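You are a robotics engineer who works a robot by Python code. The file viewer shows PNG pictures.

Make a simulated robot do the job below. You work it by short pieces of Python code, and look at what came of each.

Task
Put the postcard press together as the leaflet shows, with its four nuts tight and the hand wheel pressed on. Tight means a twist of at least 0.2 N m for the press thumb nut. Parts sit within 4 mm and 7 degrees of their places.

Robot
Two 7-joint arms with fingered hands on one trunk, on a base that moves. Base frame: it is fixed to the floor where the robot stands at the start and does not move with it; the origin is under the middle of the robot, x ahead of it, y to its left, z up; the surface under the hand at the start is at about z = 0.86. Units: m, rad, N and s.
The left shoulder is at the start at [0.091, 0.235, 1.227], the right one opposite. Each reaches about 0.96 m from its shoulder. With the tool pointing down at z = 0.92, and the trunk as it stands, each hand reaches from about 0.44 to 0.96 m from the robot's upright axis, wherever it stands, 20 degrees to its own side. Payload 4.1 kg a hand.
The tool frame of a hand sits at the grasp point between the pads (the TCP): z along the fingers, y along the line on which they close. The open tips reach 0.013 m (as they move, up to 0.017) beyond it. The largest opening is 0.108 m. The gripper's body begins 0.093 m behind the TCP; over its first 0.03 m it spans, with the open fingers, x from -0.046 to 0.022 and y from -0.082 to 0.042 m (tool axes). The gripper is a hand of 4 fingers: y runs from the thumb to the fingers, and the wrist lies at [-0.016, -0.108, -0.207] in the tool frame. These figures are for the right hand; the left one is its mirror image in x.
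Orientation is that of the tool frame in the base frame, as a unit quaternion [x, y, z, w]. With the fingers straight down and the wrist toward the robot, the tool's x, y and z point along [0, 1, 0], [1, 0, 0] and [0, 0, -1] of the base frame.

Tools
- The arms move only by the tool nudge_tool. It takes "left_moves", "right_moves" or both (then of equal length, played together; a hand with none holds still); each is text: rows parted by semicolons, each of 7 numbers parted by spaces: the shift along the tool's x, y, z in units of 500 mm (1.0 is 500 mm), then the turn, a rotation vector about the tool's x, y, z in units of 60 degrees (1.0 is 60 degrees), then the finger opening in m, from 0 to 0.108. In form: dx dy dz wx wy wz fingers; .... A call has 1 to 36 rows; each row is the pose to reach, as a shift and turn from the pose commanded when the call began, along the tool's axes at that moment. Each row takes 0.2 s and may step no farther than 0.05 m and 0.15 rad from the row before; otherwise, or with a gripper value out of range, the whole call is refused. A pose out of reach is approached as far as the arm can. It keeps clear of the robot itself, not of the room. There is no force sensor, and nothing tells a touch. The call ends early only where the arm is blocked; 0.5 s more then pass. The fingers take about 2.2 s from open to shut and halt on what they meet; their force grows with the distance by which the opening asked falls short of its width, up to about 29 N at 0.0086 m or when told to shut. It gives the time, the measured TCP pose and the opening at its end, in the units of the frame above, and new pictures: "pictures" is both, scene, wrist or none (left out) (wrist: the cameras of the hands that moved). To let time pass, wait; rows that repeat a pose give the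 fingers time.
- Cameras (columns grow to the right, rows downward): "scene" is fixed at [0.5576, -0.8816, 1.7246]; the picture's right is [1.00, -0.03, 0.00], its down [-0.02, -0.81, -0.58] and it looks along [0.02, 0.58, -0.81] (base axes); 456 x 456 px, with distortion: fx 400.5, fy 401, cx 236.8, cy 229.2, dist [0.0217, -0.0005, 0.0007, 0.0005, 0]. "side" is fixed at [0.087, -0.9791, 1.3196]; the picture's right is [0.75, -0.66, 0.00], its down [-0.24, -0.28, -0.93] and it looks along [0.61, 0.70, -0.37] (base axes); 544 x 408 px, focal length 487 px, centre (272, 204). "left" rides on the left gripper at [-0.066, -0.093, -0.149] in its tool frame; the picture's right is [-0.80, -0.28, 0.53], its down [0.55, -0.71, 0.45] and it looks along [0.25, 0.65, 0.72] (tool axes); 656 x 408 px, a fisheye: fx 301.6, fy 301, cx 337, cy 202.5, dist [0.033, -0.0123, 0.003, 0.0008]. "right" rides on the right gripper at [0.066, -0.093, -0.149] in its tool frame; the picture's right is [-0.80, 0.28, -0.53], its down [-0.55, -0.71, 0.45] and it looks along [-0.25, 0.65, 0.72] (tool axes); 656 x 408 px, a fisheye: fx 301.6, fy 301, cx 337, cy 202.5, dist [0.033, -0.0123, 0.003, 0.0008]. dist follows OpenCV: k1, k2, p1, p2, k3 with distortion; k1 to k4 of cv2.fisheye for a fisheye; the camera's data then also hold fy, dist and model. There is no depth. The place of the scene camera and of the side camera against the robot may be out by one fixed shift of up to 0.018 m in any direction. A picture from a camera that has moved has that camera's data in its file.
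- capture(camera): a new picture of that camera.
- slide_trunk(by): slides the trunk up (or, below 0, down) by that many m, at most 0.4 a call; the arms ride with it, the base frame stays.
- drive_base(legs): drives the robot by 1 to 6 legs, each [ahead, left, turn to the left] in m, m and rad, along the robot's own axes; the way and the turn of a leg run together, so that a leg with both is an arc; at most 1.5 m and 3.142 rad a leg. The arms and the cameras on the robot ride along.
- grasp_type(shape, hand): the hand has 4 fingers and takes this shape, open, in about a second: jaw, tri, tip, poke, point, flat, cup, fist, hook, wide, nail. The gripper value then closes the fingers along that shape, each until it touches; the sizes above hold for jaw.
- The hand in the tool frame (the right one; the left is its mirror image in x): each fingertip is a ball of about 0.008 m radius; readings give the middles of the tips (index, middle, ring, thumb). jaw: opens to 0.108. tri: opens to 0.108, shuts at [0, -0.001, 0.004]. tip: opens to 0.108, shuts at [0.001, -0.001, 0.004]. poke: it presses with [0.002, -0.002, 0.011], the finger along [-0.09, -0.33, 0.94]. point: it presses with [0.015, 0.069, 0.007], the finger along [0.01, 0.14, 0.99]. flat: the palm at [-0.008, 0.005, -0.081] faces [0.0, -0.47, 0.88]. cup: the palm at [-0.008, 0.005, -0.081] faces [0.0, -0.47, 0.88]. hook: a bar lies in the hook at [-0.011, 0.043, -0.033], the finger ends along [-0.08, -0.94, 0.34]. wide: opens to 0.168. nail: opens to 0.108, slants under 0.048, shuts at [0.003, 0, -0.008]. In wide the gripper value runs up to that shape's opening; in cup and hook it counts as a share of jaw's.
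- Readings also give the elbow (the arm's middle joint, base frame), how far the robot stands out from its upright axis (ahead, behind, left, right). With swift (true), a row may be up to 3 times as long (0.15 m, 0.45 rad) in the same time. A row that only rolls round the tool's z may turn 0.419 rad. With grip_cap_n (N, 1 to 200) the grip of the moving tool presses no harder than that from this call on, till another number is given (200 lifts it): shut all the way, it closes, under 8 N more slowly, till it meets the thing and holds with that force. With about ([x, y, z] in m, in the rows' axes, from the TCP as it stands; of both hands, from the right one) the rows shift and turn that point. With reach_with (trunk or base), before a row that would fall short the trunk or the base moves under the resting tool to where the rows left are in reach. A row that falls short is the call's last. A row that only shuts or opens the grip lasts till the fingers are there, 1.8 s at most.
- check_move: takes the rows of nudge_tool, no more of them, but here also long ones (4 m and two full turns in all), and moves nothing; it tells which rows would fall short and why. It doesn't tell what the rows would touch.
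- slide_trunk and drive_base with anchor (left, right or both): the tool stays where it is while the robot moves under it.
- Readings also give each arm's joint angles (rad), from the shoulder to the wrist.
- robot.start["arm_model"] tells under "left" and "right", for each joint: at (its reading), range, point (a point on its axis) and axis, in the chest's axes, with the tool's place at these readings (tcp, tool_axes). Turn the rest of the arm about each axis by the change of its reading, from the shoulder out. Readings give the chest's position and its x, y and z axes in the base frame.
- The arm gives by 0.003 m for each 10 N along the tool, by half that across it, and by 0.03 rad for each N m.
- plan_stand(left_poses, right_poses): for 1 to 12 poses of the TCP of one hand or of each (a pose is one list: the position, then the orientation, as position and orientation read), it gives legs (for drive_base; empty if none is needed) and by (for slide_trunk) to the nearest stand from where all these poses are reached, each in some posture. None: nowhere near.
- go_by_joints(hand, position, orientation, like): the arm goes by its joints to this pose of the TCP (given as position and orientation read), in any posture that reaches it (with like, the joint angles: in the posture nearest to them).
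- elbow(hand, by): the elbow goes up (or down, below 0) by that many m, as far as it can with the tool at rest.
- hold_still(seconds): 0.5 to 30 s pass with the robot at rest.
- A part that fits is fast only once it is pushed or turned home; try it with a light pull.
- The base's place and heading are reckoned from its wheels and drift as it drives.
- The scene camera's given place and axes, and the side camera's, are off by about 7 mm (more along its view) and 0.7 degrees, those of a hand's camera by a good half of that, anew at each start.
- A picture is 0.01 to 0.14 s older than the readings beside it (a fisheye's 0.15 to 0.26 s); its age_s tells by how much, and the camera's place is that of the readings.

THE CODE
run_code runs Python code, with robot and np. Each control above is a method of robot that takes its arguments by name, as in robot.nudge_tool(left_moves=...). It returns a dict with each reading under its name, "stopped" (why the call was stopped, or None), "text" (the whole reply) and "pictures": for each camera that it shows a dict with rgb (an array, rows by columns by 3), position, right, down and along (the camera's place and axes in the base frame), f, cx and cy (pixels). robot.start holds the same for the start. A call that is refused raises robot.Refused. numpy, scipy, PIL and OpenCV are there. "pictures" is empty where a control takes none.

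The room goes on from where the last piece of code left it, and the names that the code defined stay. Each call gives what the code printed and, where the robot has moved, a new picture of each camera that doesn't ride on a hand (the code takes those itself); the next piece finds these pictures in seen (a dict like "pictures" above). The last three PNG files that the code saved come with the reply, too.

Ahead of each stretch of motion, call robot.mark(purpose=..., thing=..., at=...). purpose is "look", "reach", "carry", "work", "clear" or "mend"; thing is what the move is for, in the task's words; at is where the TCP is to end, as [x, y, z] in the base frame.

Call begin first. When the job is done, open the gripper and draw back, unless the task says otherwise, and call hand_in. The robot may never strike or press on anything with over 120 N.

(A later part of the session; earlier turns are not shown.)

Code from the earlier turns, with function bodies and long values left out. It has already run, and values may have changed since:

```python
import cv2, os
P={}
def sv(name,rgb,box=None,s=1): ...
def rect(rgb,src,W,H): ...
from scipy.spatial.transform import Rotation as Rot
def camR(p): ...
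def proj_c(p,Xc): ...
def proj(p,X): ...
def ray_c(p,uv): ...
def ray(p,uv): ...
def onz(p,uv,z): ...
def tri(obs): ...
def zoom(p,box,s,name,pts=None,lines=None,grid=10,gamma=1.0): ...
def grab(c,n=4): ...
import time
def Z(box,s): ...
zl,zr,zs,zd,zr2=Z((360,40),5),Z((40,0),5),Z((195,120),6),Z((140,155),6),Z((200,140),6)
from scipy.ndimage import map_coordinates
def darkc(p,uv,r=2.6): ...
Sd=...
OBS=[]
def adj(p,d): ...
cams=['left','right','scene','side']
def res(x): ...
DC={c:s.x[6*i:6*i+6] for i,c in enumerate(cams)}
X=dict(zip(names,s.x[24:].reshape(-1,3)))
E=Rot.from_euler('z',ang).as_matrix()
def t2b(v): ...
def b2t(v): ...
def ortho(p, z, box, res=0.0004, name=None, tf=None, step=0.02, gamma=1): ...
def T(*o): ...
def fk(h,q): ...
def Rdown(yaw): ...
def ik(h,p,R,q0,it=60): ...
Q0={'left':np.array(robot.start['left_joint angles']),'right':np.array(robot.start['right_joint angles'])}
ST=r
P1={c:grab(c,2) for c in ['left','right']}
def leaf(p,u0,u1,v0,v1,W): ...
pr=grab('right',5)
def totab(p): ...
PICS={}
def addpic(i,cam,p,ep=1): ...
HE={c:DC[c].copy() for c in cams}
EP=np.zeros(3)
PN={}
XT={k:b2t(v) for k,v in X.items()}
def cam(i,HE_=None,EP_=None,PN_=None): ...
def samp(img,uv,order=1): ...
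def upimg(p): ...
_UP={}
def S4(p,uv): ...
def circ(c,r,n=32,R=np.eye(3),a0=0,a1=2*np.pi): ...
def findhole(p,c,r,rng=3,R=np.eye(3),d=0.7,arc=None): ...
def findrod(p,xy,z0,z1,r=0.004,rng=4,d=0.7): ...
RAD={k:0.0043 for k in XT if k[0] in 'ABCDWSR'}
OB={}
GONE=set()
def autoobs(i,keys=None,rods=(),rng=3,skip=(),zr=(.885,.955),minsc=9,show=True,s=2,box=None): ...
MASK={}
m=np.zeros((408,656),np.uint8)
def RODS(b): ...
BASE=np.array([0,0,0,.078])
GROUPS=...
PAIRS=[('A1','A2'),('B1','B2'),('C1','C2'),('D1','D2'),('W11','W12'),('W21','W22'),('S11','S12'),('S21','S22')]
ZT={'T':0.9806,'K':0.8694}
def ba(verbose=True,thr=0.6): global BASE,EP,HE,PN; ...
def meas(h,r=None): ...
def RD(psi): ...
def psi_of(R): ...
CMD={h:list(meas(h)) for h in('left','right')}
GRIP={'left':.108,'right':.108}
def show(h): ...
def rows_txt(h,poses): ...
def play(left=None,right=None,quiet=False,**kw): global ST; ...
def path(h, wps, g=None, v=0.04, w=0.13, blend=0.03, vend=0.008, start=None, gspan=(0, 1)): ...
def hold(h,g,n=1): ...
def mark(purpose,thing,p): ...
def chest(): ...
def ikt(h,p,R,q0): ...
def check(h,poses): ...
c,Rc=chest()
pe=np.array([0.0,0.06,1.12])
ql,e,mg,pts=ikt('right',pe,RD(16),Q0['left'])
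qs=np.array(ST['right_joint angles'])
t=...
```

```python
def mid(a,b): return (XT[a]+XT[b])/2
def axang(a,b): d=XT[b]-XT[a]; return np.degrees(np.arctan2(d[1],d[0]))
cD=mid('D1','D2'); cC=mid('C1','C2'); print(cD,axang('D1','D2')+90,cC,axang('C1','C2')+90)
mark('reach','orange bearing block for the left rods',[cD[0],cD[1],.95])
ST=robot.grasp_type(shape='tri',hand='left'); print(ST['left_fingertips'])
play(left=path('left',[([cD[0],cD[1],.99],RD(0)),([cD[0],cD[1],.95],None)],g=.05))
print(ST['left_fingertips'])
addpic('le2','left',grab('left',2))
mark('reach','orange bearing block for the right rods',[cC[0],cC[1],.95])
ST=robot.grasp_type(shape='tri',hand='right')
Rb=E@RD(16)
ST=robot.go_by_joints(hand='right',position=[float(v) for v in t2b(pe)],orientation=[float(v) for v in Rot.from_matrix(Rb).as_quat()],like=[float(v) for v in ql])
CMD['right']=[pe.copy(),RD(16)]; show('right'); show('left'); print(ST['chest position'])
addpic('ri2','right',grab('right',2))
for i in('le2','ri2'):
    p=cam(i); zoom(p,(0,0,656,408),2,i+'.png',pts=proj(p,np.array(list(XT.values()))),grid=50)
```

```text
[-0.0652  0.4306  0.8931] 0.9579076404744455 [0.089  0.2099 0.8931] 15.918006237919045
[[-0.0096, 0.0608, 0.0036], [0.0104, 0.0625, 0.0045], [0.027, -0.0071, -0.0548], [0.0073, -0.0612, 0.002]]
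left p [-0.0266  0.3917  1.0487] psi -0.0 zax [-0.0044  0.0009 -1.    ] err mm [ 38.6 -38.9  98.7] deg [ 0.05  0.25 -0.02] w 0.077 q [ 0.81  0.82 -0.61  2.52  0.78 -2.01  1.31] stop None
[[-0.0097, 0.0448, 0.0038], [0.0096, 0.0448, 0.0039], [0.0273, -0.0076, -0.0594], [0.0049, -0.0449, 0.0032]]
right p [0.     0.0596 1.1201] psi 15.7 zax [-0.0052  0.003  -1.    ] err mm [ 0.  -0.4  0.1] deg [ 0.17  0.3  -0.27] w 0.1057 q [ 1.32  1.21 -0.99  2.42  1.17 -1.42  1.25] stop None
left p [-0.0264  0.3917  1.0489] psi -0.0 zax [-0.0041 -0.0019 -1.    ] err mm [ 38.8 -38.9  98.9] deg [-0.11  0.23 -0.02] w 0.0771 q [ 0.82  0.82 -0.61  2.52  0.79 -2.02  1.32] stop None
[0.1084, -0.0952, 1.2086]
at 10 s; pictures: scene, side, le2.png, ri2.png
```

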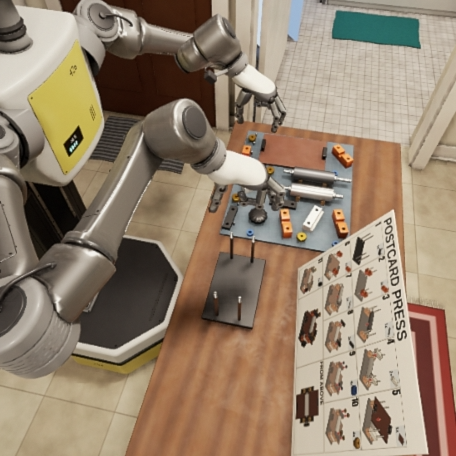

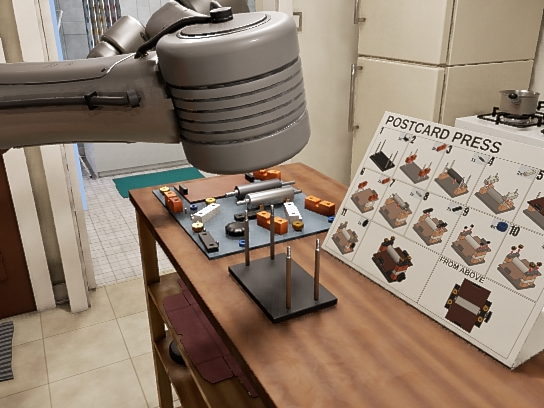

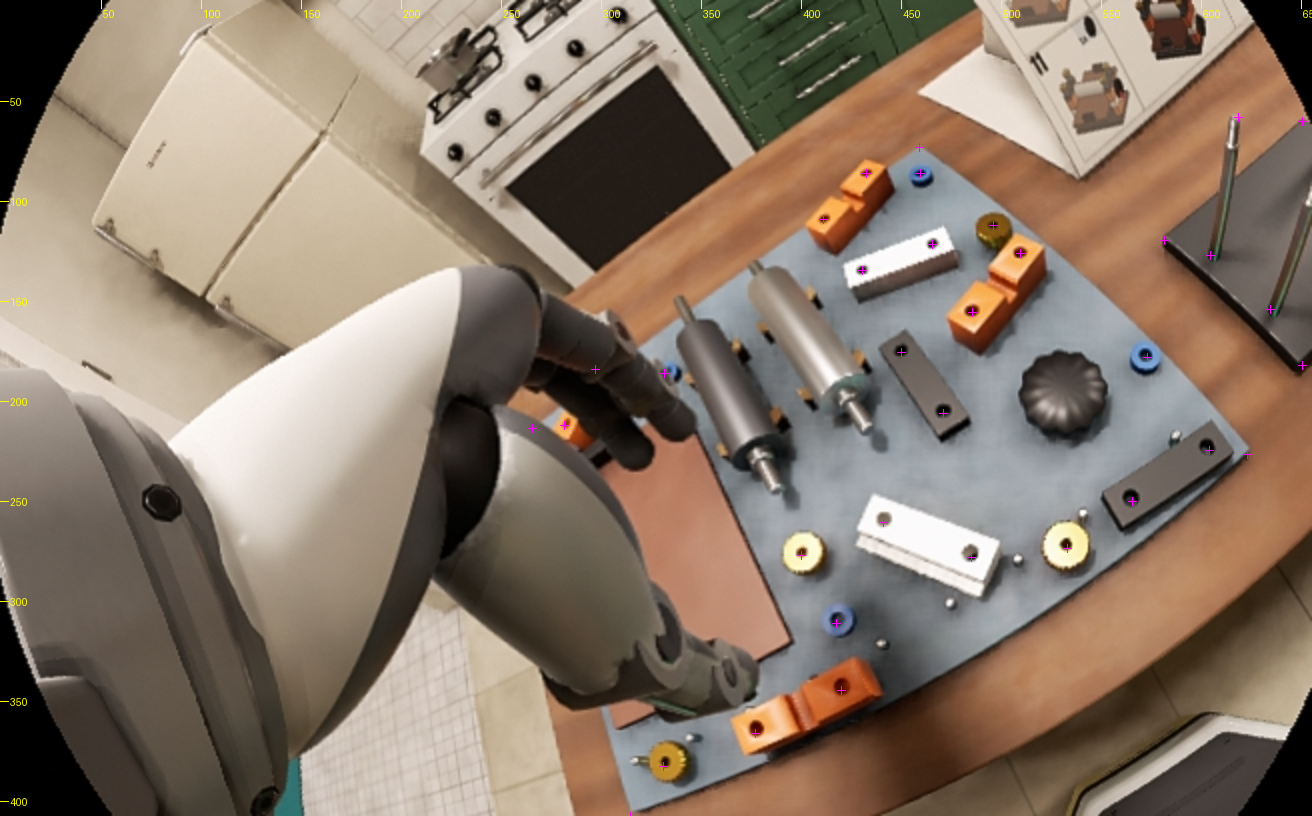

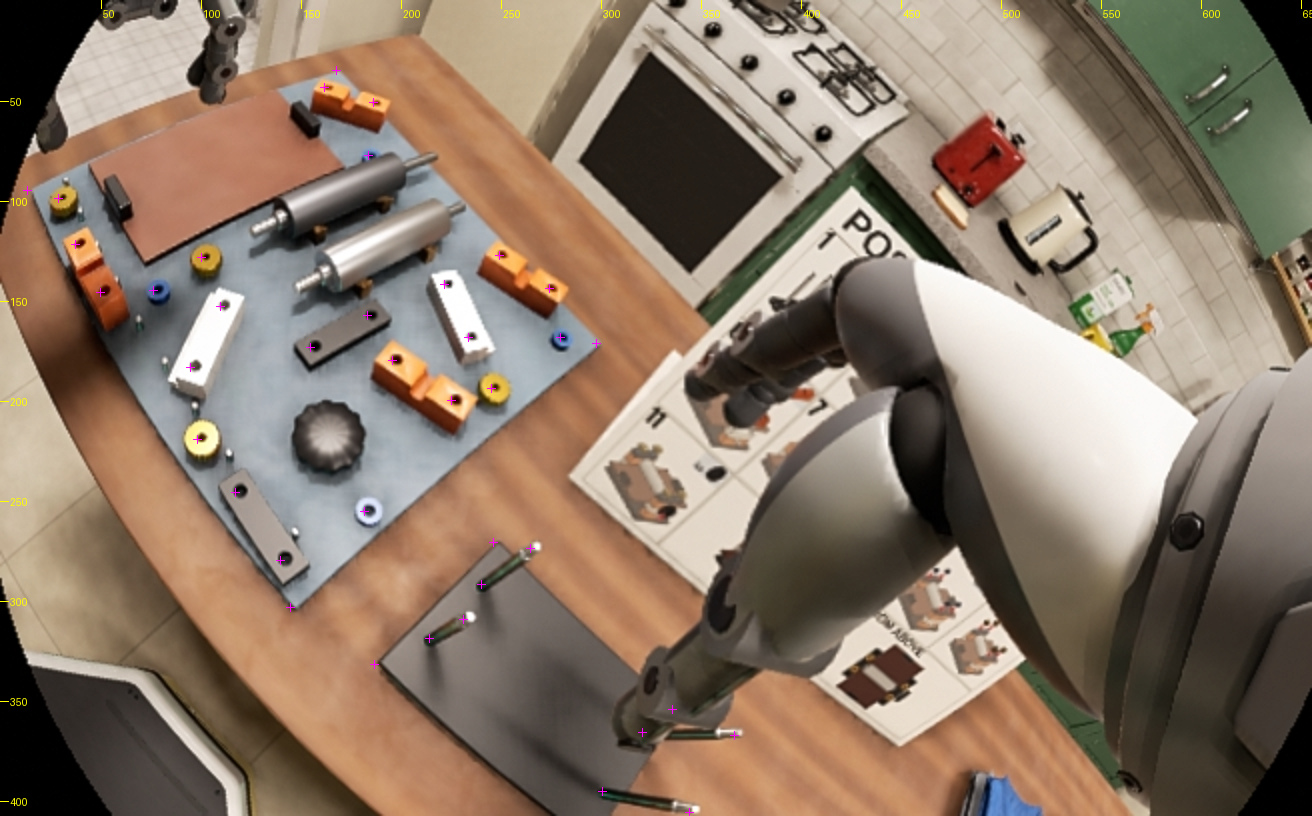

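```python
CMD['left']=[meas('left')[0],RD(0)]; GRIP['left']=.077
autoobs('le2',rods=['T2'],rng=3,skip=['R2','A1']); autoobs('ri2',rods=['T4'],rng=3)
OB['ri2','T1']=('pt',np.array([234.8,308.2]),.6); OB['ri2','T2']=('pt',np.array([267.3,273.2]),.6)
ba()
tk={'right':[('C',.089,.21,16),('B',.232,.24,17),('Rp',0,-.078,90),('W1',-.014,.331,125),('roll',.146,.393,90),('roll2',.146,.327,90),('rollP',0,0,0),('bedN',-.019,.493,90),('bedNP',-.1,0,90),('S2',-.06,.203,-5),('S1',.073,.283,90),('n-30',-.03,-.078,-30),('n180',.022,-.078,180)],
 'left':[('D',-.065,.431,0),('A',.223,.5,38),('Lp',0,.078,-90),('W2',.157,.244,-19),('bedF',.17,.497,-90),('bedFP',.09,0,-90),('N1',-.06,.524,0),('n30',.022,.078,30),('n-180',.022,.078,-180)]}
for dz in (0.05,0.09):
  print('dz',dz)
  for h in tk:
    out=[]
    for n,a,b,psi in tk[h]:
        o=[]
        for z in(.885,1.02):
            q=Q0['left'].copy()
            for f in (0.33,0.66,1): q,e,mg,pts=ikt(h,[a,b,z-dz],RD(psi*f),q)
            o.append('X%.0f'%(e*1000) if e>.0005 else '%.2f'%mg)
        out.append(n+':'+'/'.join(o))
    print(h,' '.join(out))
```

```text
le2 B1(0.4,-0.4|17) B2(0.2,-0.2|17) C1(-0.3,-0.9|18) C2(-0.4,-0.6|18) D2(0.1,-2.2|12) R1(0.3,-2.2|14) R3(0.2,-0.0|16) R4(-1.0,-1.1|17) S11(0.1,-1.0|14) S12(-0.3,-1.2|14) S21(-0.9,-1.7|14) S22(-1.2,-1.4|13) W11(0.2,-1.8|17) W12(-0.4,-2.2|19) W21(-0.0,-0.5|20) W22(-0.1,-0.6|20) N1(0.9,-2.2|15) N2(0.3,-1.7|20) N3(-0.6,-2.0|21) N4(-0.2,-0.4|12) T2(1.4|16)
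ri2 A1(1.9,0.1|16) A2(1.8,0.1|17) B1(1.6,-0.3|17) B2(1.5,-0.1|18) C1(2.3,-0.5|19) C2(2.2,-0.6|19) D1(2.3,-0.8|19) D2(2.2,-0.7|14) R1(2.4,-0.5|15) R3(1.7,-0.2|16) R4(2.4,-0.6|19) S11(2.1,-0.4|14) S12(2.3,-0.6|16) S21(2.5,-0.7|17) S22(2.4,-0.8|18) W11(2.4,-0.6|20) W12(2.5,-0.8|20) W21(1.9,-0.1|20) W22(1.7,-0.4|19) N1(2.0,-0.5|18) N2(2.3,-0.4|17) N3(2.3,-0.7|21) N4(2.0,-0.5|17) R2(1.6,0.2|15) T4(1.4|17)
rms 0.45 EP [-0.0014 -0.0004  0.0001] BASE [-0.0022  0.0019 -0.0076  0.078 ] ztip 0.9811 sd [0.0016 0.0016 0.0024 0.0001 0.0019]
left [-0.     -0.0015  0.0026  0.0053  0.0022  0.0096] sd [0.0016 0.0016 0.0016 0.0015 0.0019 0.0017]
right [-0.0045 -0.0018 -0.0028 -0.0013  0.0013 -0.0002] sd [0.0016 0.0016 0.0016 0.0015 0.0014 0.0016]
z [np.float64(0.893), np.float64(0.8862), np.float64(0.8767), np.float64(0.8813), np.float64(0.8733)]

dz 0.05
right C:0.70/0.52 B:0.74/0.88 Rp:0.68/0.58 W1:0.76/0.79 roll:0.44/0.58 roll2:0.64/0.75 rollP:0.28/0.09 bedN:0.50/0.60 bedNP:0.26/0.15 S2:0.29/0.09 S1:0.90/0.86 n-30:0.22/0.01 n180:0.35/0.24
left D:0.11/X60 A:0.63/0.59 Lp:0.82/0.69 W2:0.90/0.73 bedF:0.69/0.59 bedFP:0.50/0.62 N1:0.15/X29 n30:0.40/0.52 n-180:X1/0.18
dz 0.09
right C:0.77/0.56 B:0.69/0.84 Rp:0.74/0.59 W1:0.72/0.83 roll:0.32/0.55 roll2:0.58/0.73 rollP:0.37/0.13 bedN:0.46/0.57 bedNP:0.32/0.17 S2:0.29/0.13 S1:0.86/0.88 n-30:0.31/0.06 n180:0.37/0.28
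left D:0.20/X33 A:0.66/0.59 Lp:0.80/0.72 W2:0.93/0.77 bedF:0.71/0.63 bedFP:0.45/0.59 N1:0.24/X5 n30:0.36/0.50 n-180:X11/0.21
at 10 s; pictures: none, as the robot has not moved
```

```python
def gpose(h,a,b,psi_hint,off,z):
    c=mid(a,b); psi=axang(a,b)+90; psi+=180*round((psi_hint-psi)/180); R=RD(psi)
    p=c-R[:,0]*off*(1 if h=='right' else -1); p[2]=z; return p,R
gL=gpose('left','D1','D2',0,.019,.890); gR=gpose('right','C1','C2',16,.019,.890); print(gL[0],gR[0])
mark('reach','two orange bearing blocks',gR[0])
ST=robot.slide_trunk(by=0.09,anchor='both'); print(ST['text'][-300:]); show('left'); show('right')
CMD['left'][0]=meas('left')[0]
up=np.array([0,0,1.])
play(left=path('left',[(gL[0]+up*.07+[.01,0,0],gL[1]),(gL[0]+up*.035,None)],g=.046),right=path('right',[(gR[0]+up*.12,gR[1]),(gR[0]+up*.035,None)],g=.046))
print(ST['left_fingertips'],ST['right_fingertips'])
addpic('le3','left',grab('left',2)); addpic('ri3','right',grab('right',2))
for i in('le3','ri3'):
    p=cam(i); zoom(p,(0,0,656,408),2,i+'.png',pts=proj(p,np.array(list(XT.values()))),grid=50)
```

```text
[-0.0607  0.451   0.89  ] [0.0975 0.1922 0.89  ]
ight_elbow: [0.3115, -0.6847, 1.297]
trunk travel left (down, up): [-0.809, 0.131]
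robot x, y, heading: [0.1057, -0.097, -0.239]
stands out: [0.636, 0.289, 0.554, 0.592]
chest position: [0.109, -0.0936, 1.3018]
chest axes: [[0.9713, -0.2378, -0.0036], [0.2378, 0.9713, 0.0002], [0.0035, -0.001, 1.0]]
left p [-0.027   0.3917  1.0486] psi -0.0 zax [-0.0044  0.0009 -1.    ] err mm [-0.6  0.1 -0.3] deg [ 0.05  0.25 -0.02] w 0.0771 q [ 0.63  0.8  -0.76  2.47  0.5  -1.85  1.25] stop None
right p [0.0003 0.0593 1.1193] psi 15.7 zax [-0.0052  0.003  -1.    ] err mm [ 0.3 -0.7 -0.7] deg [ 0.17  0.3  -0.27] w 0.1057 q [ 1.13  1.16 -1.11  2.44  0.88 -1.35  1.29] stop None
left p [-0.0591  0.4507  0.9257] psi -0.0 zax [-0.0041 -0.0019 -1.    ] err mm [ 1.6 -0.3  0.7] deg [-0.11  0.23 -0.5 ] w 0.0469 q [ 0.28  0.91 -0.82  2.38  0.22 -1.48  1.18] stop None
right p [0.0959 0.1916 0.9244] psi 15.7 zax [-0.0034  0.002  -1.    ] err mm [-1.5 -0.6 -0.6] deg [0.12 0.2  0.13] w 0.0462 q [ 1.02  0.62 -1.35  1.82  0.5  -1.18  1.29] stop None
[[-0.0093, 0.0317, 0.0048], [0.0097, 0.0309, 0.0041], [0.0269, -0.0073, -0.06], [0.0033, -0.0307, 0.0032]] [[0.0089, 0.0312, 0.0037], [-0.0087, 0.0299, 0.0044], [-0.0264, -0.0082, -0.0595], [-0.003, -0.0311, 0.0035]]
at 15 s; pictures: scene, side, le3.png, ri3.png
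```

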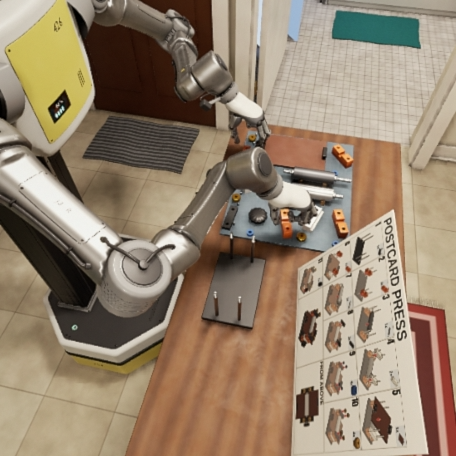

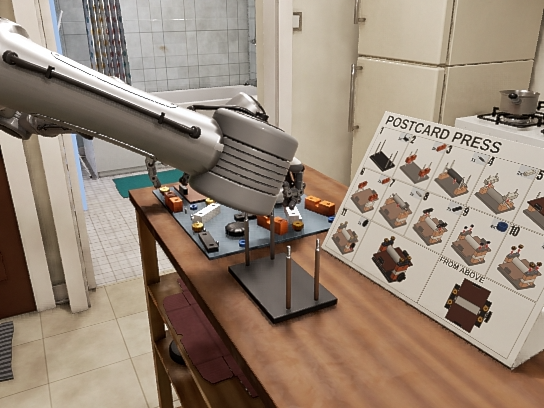

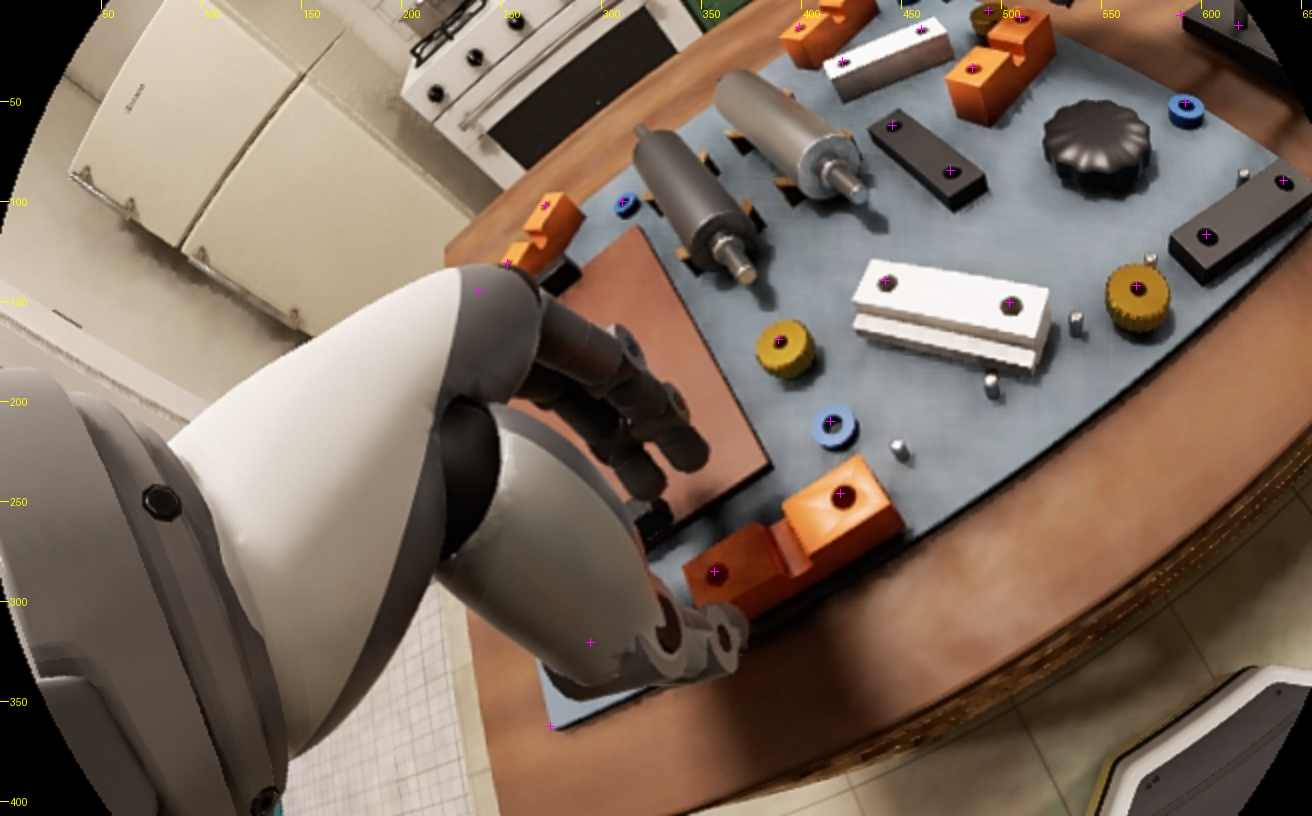

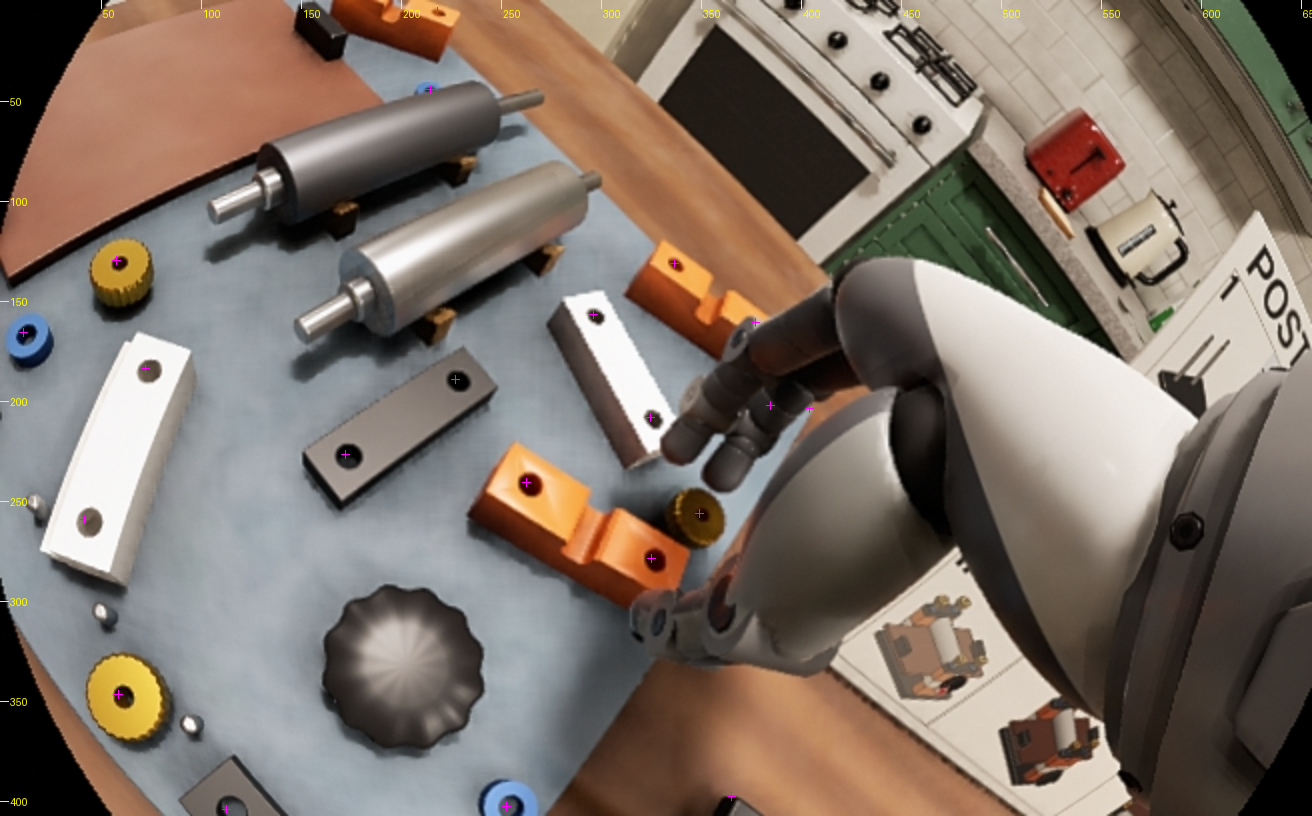

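```python
autoobs('le3',rng=3,skip=['A1','B2','N4','C2']); autoobs('ri3',keys=['B1','C1','C2','S11','S12','W11','W12','W21','W22','N2','N3','N4','R1'],rng=3)
ba()
print({k:(v*1000).round(2) for k,v in PN.items()})
CAMT={'left':(np.array([-.066,-.093,-.149])),'right':np.array([.066,-.093,-.149])}
TOOLC={}
for h,i in(('left','le3'),('right','ri3')):
    p,R=meas(h); q=PICS[i]['p']; TOOLC[h]=(R.T@(q['position']-p),R.T@camR(q)); print(h,TOOLC[h])
def tool_from_pic(i):
    h=PICS[i]['cam']; q=adj(PICS[i]['p'],np.zeros(6)); c=cam(i)
    t,Rc=TOOLC[h]; Rc2=Rc@Rot.from_rotvec(HE[h][3:]).as_matrix(); t2=t+Rc@HE[h][:3]
    R=camR(c)@Rc2.T; return c['position']-R@t2,R
def ball(p,c,r):
    d=c-p['position']; d/=np.linalg.norm(d); a=np.cross(d,[0,0,1.]); a/=np.linalg.norm(a); b=np.cross(d,a)
    u=proj(p,circ(c,r,24,np.array([a,b,d]).T)); return np.vstack([u,u[:1]])
def seg(p,a,b,n=8): return proj(p,np.linspace(a,b,n))
def boxl(p,c,R,lo,hi):
    out=[]
    for ax in range(3):
        o=[k for k in range(3) if k!=ax]
        for s1 in(lo,hi):
            for s2 in(lo,hi):
                a=np.zeros(3); a[o[0]]=s1[o[0]]; a[o[1]]=s2[o[1]]; b=a.copy(); a[ax]=lo[ax]; b[ax]=hi[ax]; out.append(seg(p,c+R@a,c+R@b))
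    return out
def cl(p,c,r,R=np.eye(3)): u=proj(p,circ(c,r,32,R)); return np.vstack([u,u[:1]])
def Rz(d): return Rot.from_euler('z',d,degrees=True).as_matrix()
for h,i,box in(('left','le3',(290,110,610,350)),('right','ri3',(140,130,400,380))):
    p=cam(i); tp,tR=tool_from_pic(i); Ls=[ball(p,tp+tR@np.array(f),.008) for j,f in enumerate(ST[h+'_fingertips']) if j!=2]
    for a,b,H in(('D1','D2',.028),('C1','C2',.028),('W11','W12',.021),('S11','S12',.012)):
        Ls+=boxl(p,mid(a,b),Rz(axang(a,b)),[-.039,-.011,-H],[.039,.011,0])+[cl(p,XT[a],.0045),cl(p,XT[b],.0045)]
    for k in('N2','N3','N4'): Ls+=[cl(p,XT[k],.012),cl(p,XT[k]-up*.01,.012)]
    for k in('R1',): Ls+=[cl(p,XT[k],.009),cl(p,XT[k]-up*.008,.009)]
    zoom(p,box,5,i+'.png',lines=Ls,gamma=.7)
```

```text
le3 A2(0.2,0.4|15) B1(0.5,0.4|16) C1(0.9,1.1|17) D2(1.5,2.2|18) R1(1.0,1.6|17) R4(0.7,1.4|18) S11(0.8,0.8|12) S12(1.1,1.1|13) S21(0.8,1.6|15) S22(0.6,1.5|15) W11(1.3,1.5|19) W12(1.2,1.8|20) W21(0.6,0.9|21) W22(0.7,0.8|20) N2(1.5,1.3|15) N3(0.9,2.0|13) R2(0.7,0.5|16)
ri3 B1(0.8,0.8|16) C1(1.9,0.9|18) C2(1.8,0.7|13) S11(1.7,1.0|15) S12(1.8,1.1|16) W11(2.1,1.4|20) W12(2.5,1.4|19) W21(1.1,1.0|20) W22(1.3,0.7|20) N2(1.7,1.4|15) N3(2.8,1.0|12) R1(1.7,1.3|17)
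rms 0.46 EP [-0.0013 -0.0006  0.0002] BASE [-0.0016  0.0012 -0.0102  0.078 ] ztip 0.9805 sd [0.0015 0.0016 0.0019 0.0001 0.0018]
left [-0.001  -0.0033  0.004   0.0046  0.0056  0.0112] sd [0.0015 0.0015 0.0016 0.0011 0.0014 0.0013]
right [-0.0043 -0.0023 -0.0022 -0.0032  0.002   0.001 ] sd [0.0015 0.0016 0.0016 0.0012 0.0011 0.0013]
z [np.float64(0.8922), np.float64(0.8853), np.float64(0.8761), np.float64(0.8804), np.float64(0.8725)]

{'le0': array([ 0.21, -0.  ,  0.27, -0.34, -0.32,  0.64]), 'ri0': array([-0.13,  0.05, -0.09,  0.68, -0.58, -0.27]), 'le1': array([ 0.41, -0.08,  0.64,  0.68,  0.93, -0.27]), 'ri1': array([ 0.3 , -0.01,  0.36, -0.97,  1.37, -0.11]), 'le2': array([-0.28,  0.47, -0.82, -0.63, -0.15,  0.32]), 'ri2': array([ 0.06,  0.15, -0.06, -0.05,  0.18, -0.49]), 'le3': array([-0.36, -0.43, -0.03,  0.57, -0.11,  0.02]), 'ri3': array([-0.29, -0.22, -0.24,  0.14, -0.84,  0.94])}
left (array([-0.0648, -0.0938, -0.1497]), array([[-0.7972,  0.5493,  0.2507],
       [-0.2828, -0.7064,  0.6488],
       [ 0.5335,  0.4464,  0.7184]]))
right (array([ 0.0639, -0.092 , -0.1477]), array([[-0.7962, -0.5515, -0.2487],
       [ 0.2855, -0.7049,  0.6493],
       [-0.5334,  0.446 ,  0.7187]]))
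at 15 s; pictures: le3.png, ri3.png
```

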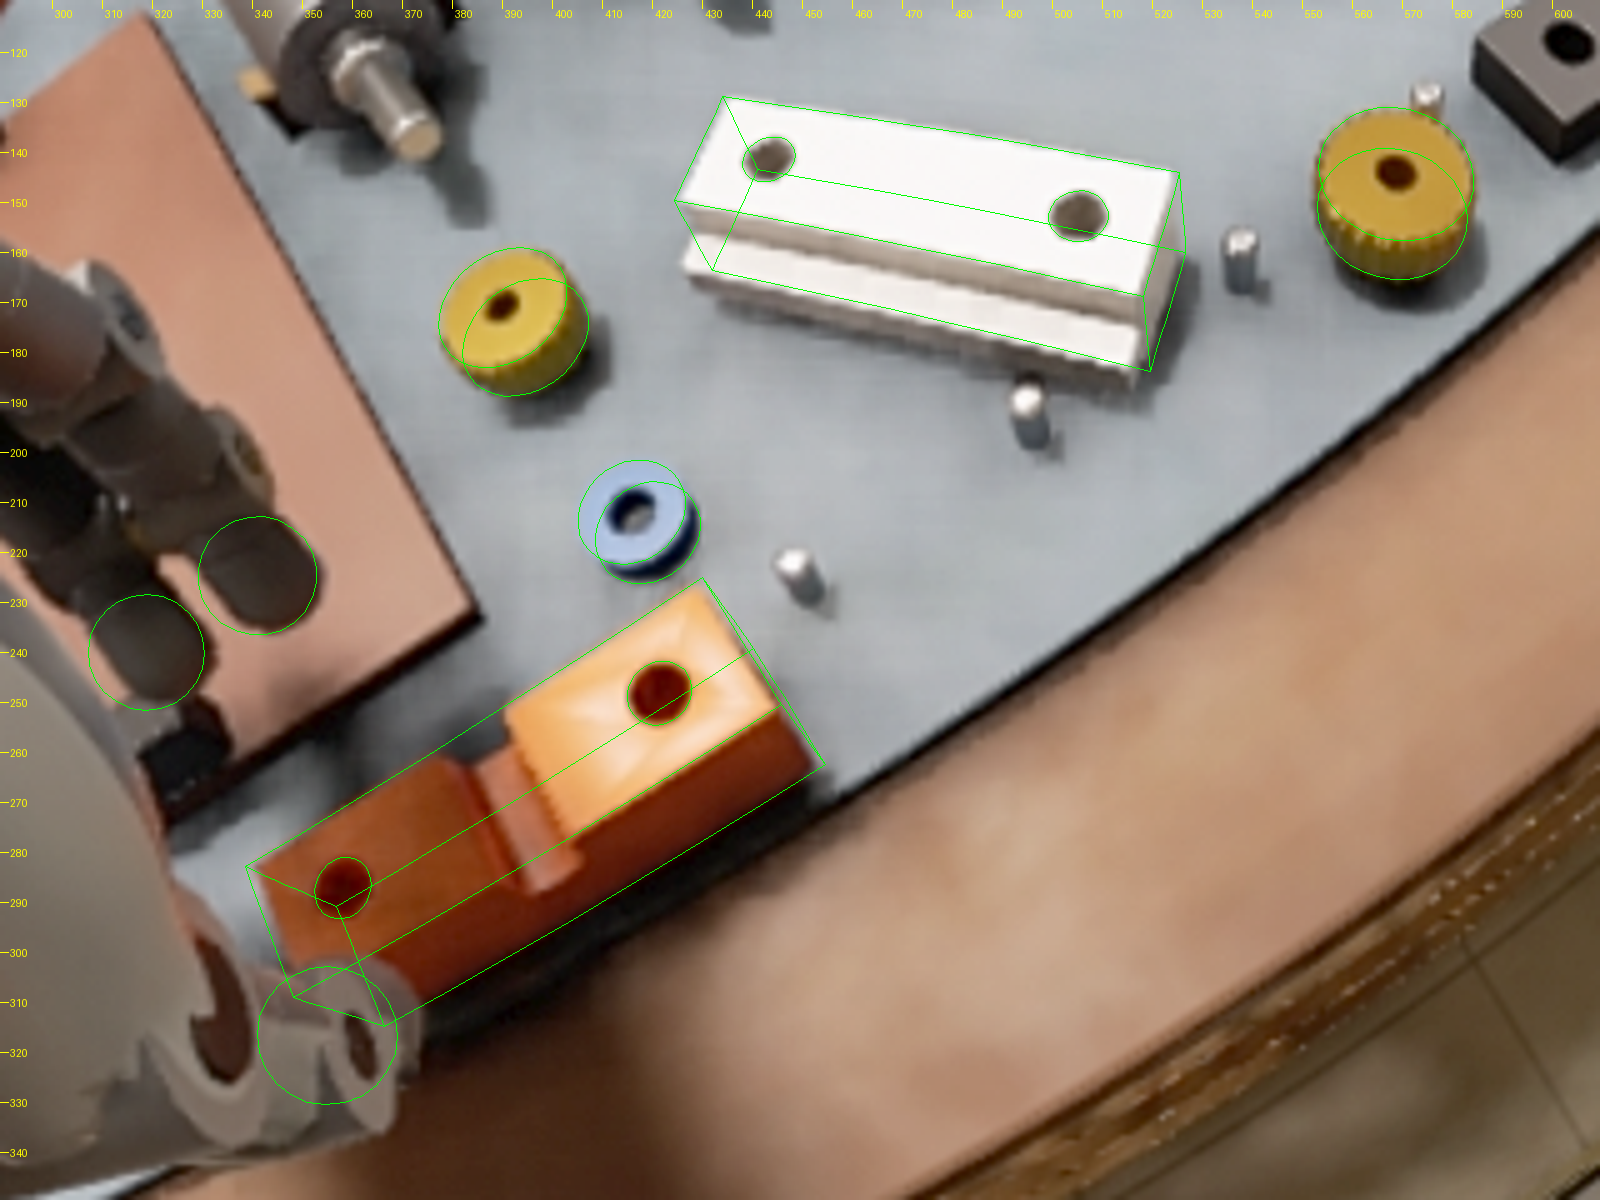

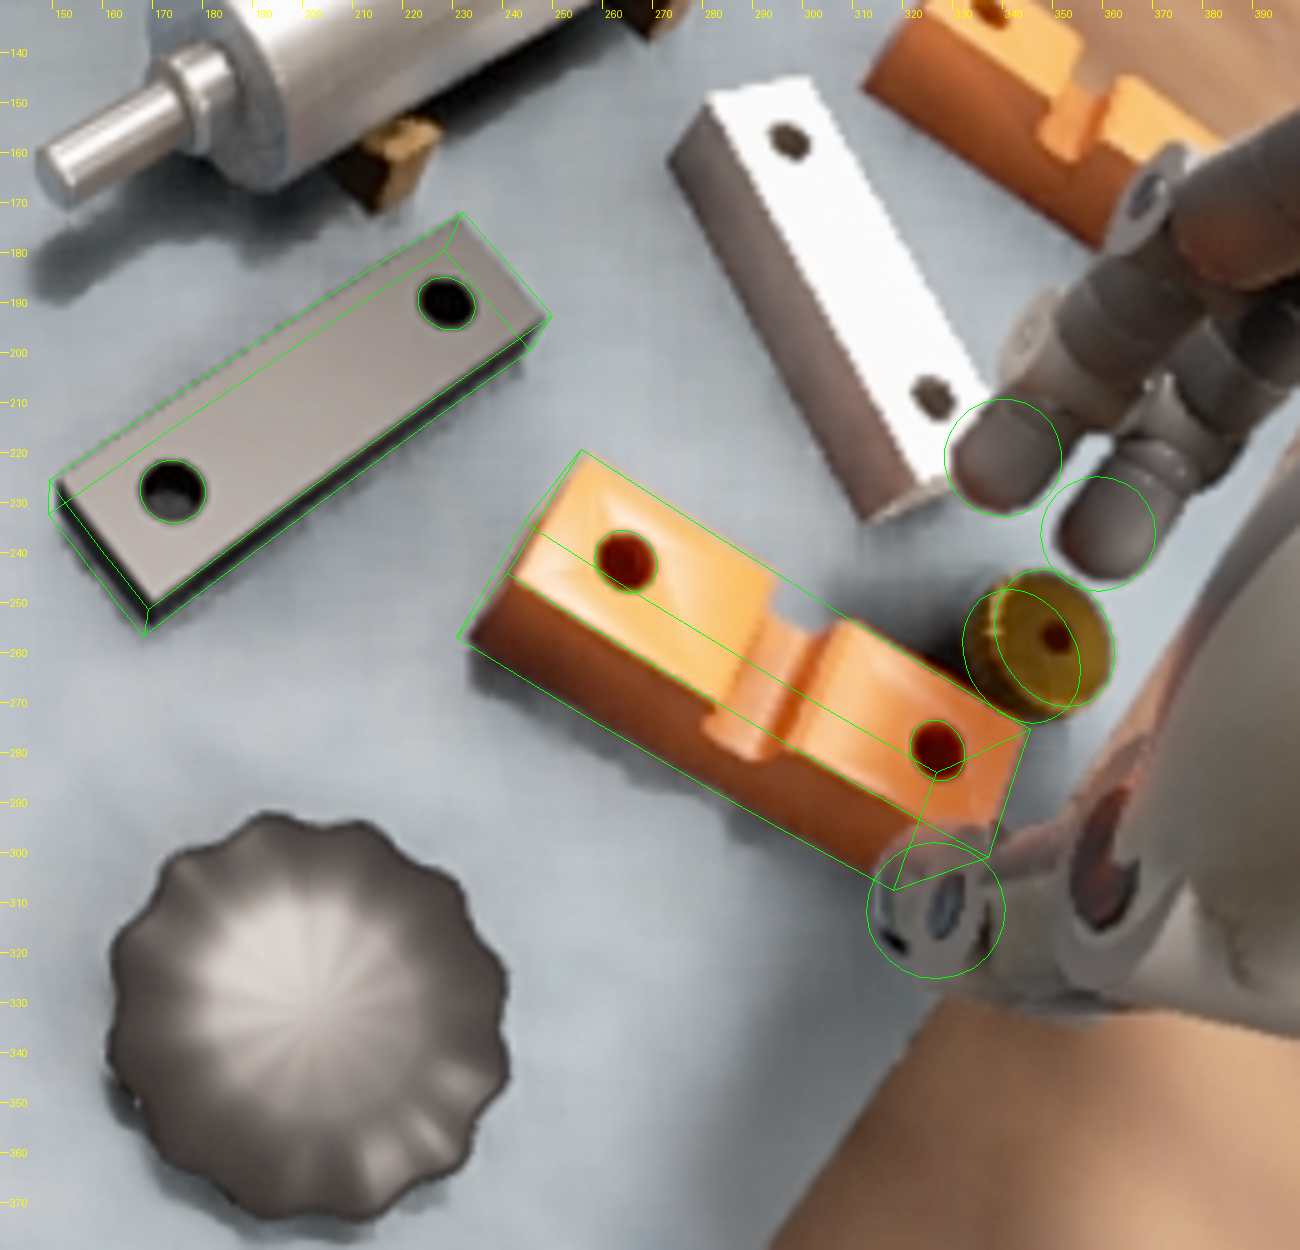

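```python
def grab(c,n=2):
    global ST
    rs=[robot.capture(camera=c) for i in range(n)]; ps=[r['pictures'][c] for r in rs]
    p=dict(ps[-1]); p['rgb']=np.round(np.mean([q['rgb'].astype(float) for q in ps],0)).astype(np.uint8)
    if 'left_position' in rs[-1]: ST=rs[-1]
    return p
r=robot.capture(camera='left'); print(r.keys()); print(r['text'])
print(ST['left_position'],ST['right_position'],ST['left_orientation'])
print(r['pictures']['left']['position'],t2b(PICS['le3']['p']['position']))
for h,i in(('left','le0'),('right','ri0')):
    p,R=meas(h,robot.start); q=PICS[i]['p']; print(h,R.T@(q['position']-p),(R.T@camR(q)).T)
for h,i in(('left','le1'),('right','ri1'),('left','le2'),('right','ri2'),('left','le3'),('right','ri3')):
    q=PICS[i]['p']; Rt=camR(q)@TOOLC[h][1].T; print(i,q['position']-Rt@CAMT[h],Rt[:,2],psi_of(Rt))
```

```text
dict_keys(['stopped', 'text', 'taken', 'pictures'])
taken
[0.6357, 0.0185, 0.9257] [0.727, -0.2693, 0.9244] [0.784, 0.62, -0.002, -0.001]
[ 0.5301 -0.0228  1.0759] [ 0.5301 -0.0228  1.0759]
left [-0.0637 -0.093  -0.1496] [[-0.7967 -0.2823  0.5344]
 [ 0.55   -0.7054  0.4472]
 [ 0.2507  0.6501  0.7173]]
right [ 0.0648 -0.0916 -0.1486] [[-0.798   0.2817 -0.5327]
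 [-0.5483 -0.7063  0.4478]
 [-0.25    0.6494  0.7181]]
le1 [0.0412 0.3216 1.1459] [-0.0003  0.     -1.    ] -0.4784669245816529
ri1 [-0.0874 -0.2027  1.0982] [ 0.0017  0.0032 -1.    ] -0.6266843109243838
le2 [-0.025   0.3919  1.0491] [-0.0056 -0.0021 -1.    ] -0.05373733314070128
ri2 [0.001  0.0587 1.1185] [-0.0039  0.0034 -1.    ] 15.661292973527669
le3 [-0.06    0.4519  0.9264] [-0.0041 -0.0019 -1.    ] -0.025174502389724962
ri3 [0.0975 0.1899 0.9231] [-0.0034  0.002  -1.    ] 15.731085443852757
at 15 s; pictures: none, as the robot has not moved
```

```python
TOOLC['left']=(np.array([-.0643,-.0934,-.1496]),TOOLC['left'][1]); TOOLC['right']=(np.array([.0644,-.0918,-.1482]),TOOLC['right'][1])
def grab(c,n=2):
    ps=[robot.capture(camera=c)['pictures'][c] for i in range(n)]
    p=dict(ps[-1]); p['rgb']=np.round(np.mean([q['rgb'].astype(float) for q in ps],0)).astype(np.uint8); return p
CNT={'left':3,'right':3,'scene':0,'side':0}
def snap(c,n=2):
    CNT[c]+=1; i=c[:2]+str(CNT[c]); addpic(i,c,grab(c,n),1 if c in CMD else 0)
    if c in CMD: PICS[i]['cmd']=(CMD[c][0].copy(),CMD[c][1].copy()); PICS[i]['tips']=np.array(ST[c+'_fingertips'])
    return i
for h,i in(('left','le3'),('right','ri3')): PICS[i]['cmd']=(CMD[h][0].copy(),CMD[h][1].copy())
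OFF={}
def setoff(i):
    h=PICS[i]['cam']; tp,tR=tool_from_pic(i); cp,cR=PICS[i]['cmd']; OFF[h]=(cp-tp,tR.T@cR)
    print(i,'true',tp,'cmd-true mm',((cp-tp)*1000).round(1),'deg(tool)',np.degrees(Rot.from_matrix(tR.T@cR).as_rotvec()).round(2))
def C(h,p,R): return np.array(p)+OFF[h][0],R@OFF[h][1]
setoff('le3'); setoff('ri3')
gL=gpose('left','D1','D2',0,.019,.8895); gR=gpose('right','C1','C2',16,.019,.890)
a=C('left',*gL); b=C('right',*gR)
pl=path('left',[a],g=.033,gspan=(0,.6),v=.012); pr_=path('right',[b],g=.030,gspan=(0,.5),v=.012)
print(len(pl),len(pr_))
play(left=pl,right=pr_)
play(left=hold('left',0,2),right=hold('right',0,2),grip_cap_n=15)
print(ST['left_fingertips'],ST['right_fingertips'])
il=snap('left'); ir=snap('right')
def ovl(i,box,s=4,name=None,extra=None,gamma=.7):
    p=cam(i); tp,tR=tool_from_pic(i); Ls=[]
    if 'tips' in PICS[i]: Ls=[ball(p,tp+tR@np.array(f),.008) for j,f in enumerate(PICS[i]['tips']) if j!=2]
    if extra: Ls+=extra(p)
    zoom(p,box,s,name or i+'.png',lines=Ls,gamma=gamma)
def blk(p,a,b,H): return boxl(p,(a+b)/2,Rz(np.degrees(np.arctan2(*(b-a)[1::-1]))),[-.038,-.011,-H],[.038,.011,0])+[cl(p,a,.0045),cl(p,b,.0045)]
ovl(il,(280,170,500,340),6,extra=lambda p:blk(p,XT['D1'],XT['D2'],.028)); ovl(ir,(200,170,420,340),6,extra=lambda p:blk(p,XT['C1'],XT['C2'],.028))
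```

```text
le3 true [-0.0591  0.4502  0.9262] cmd-true mm [-1.6  0.8 -1.2] deg(tool) [-0.2   0.11 -0.51]
ri3 true [0.0956 0.1916 0.9239] cmd-true mm [1.9 0.6 1.1] deg(tool) [-0.17 -0.24  0.12]
4 3
left p [-0.0606  0.4496  0.8895] psi 0.5 zax [-0.0012 -0.0016 -1.    ] err mm [ 0.2 -2.   1.2] deg [-0.2   0.27 -0.19] w 0.0309 q [ 0.23  0.88 -0.85  2.31  0.13 -1.4   1.18] stop None
right p [0.1    0.1909 0.8915] psi 15.4 zax [ 0.0055  0.0014 -1.    ] err mm [-0.4 -1.1  0.4] deg [ 0.26 -0.09  0.07] w 0.0286 q [ 0.98  0.6  -1.38  1.75  0.44 -1.13  1.31] stop None
left p [-0.0606  0.4493  0.8895] psi 0.4 zax [-0.0009 -0.0044 -1.    ] err mm [ 0.2 -2.2  1.2] deg [-0.36  0.25 -0.36] w 0.0182 q [ 0.23  0.88 -0.85  2.31  0.13 -1.4   1.18] stop None
right p [0.0992 0.1906 0.8914] psi 15.2 zax [ 0.0027  0.0007 -1.    ] err mm [-1.3 -1.4  0.3] deg [ 0.22  0.07 -0.09] w 0.0226 q [ 0.98  0.6  -1.38  1.75  0.44 -1.13  1.31] stop None
[[-0.0094, 0.0157, 0.0041], [0.0102, 0.0172, 0.0039], [0.0264, -0.007, -0.0666], [-0.0002, -0.0171, 0.0028]] [[0.0091, 0.0179, 0.0043], [-0.009, 0.0175, 0.0031], [-0.0273, -0.0038, -0.0712], [0.0002, -0.0148, 0.0023]]
at 18 s; pictures: scene, side, le4.png, ri4.png
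```

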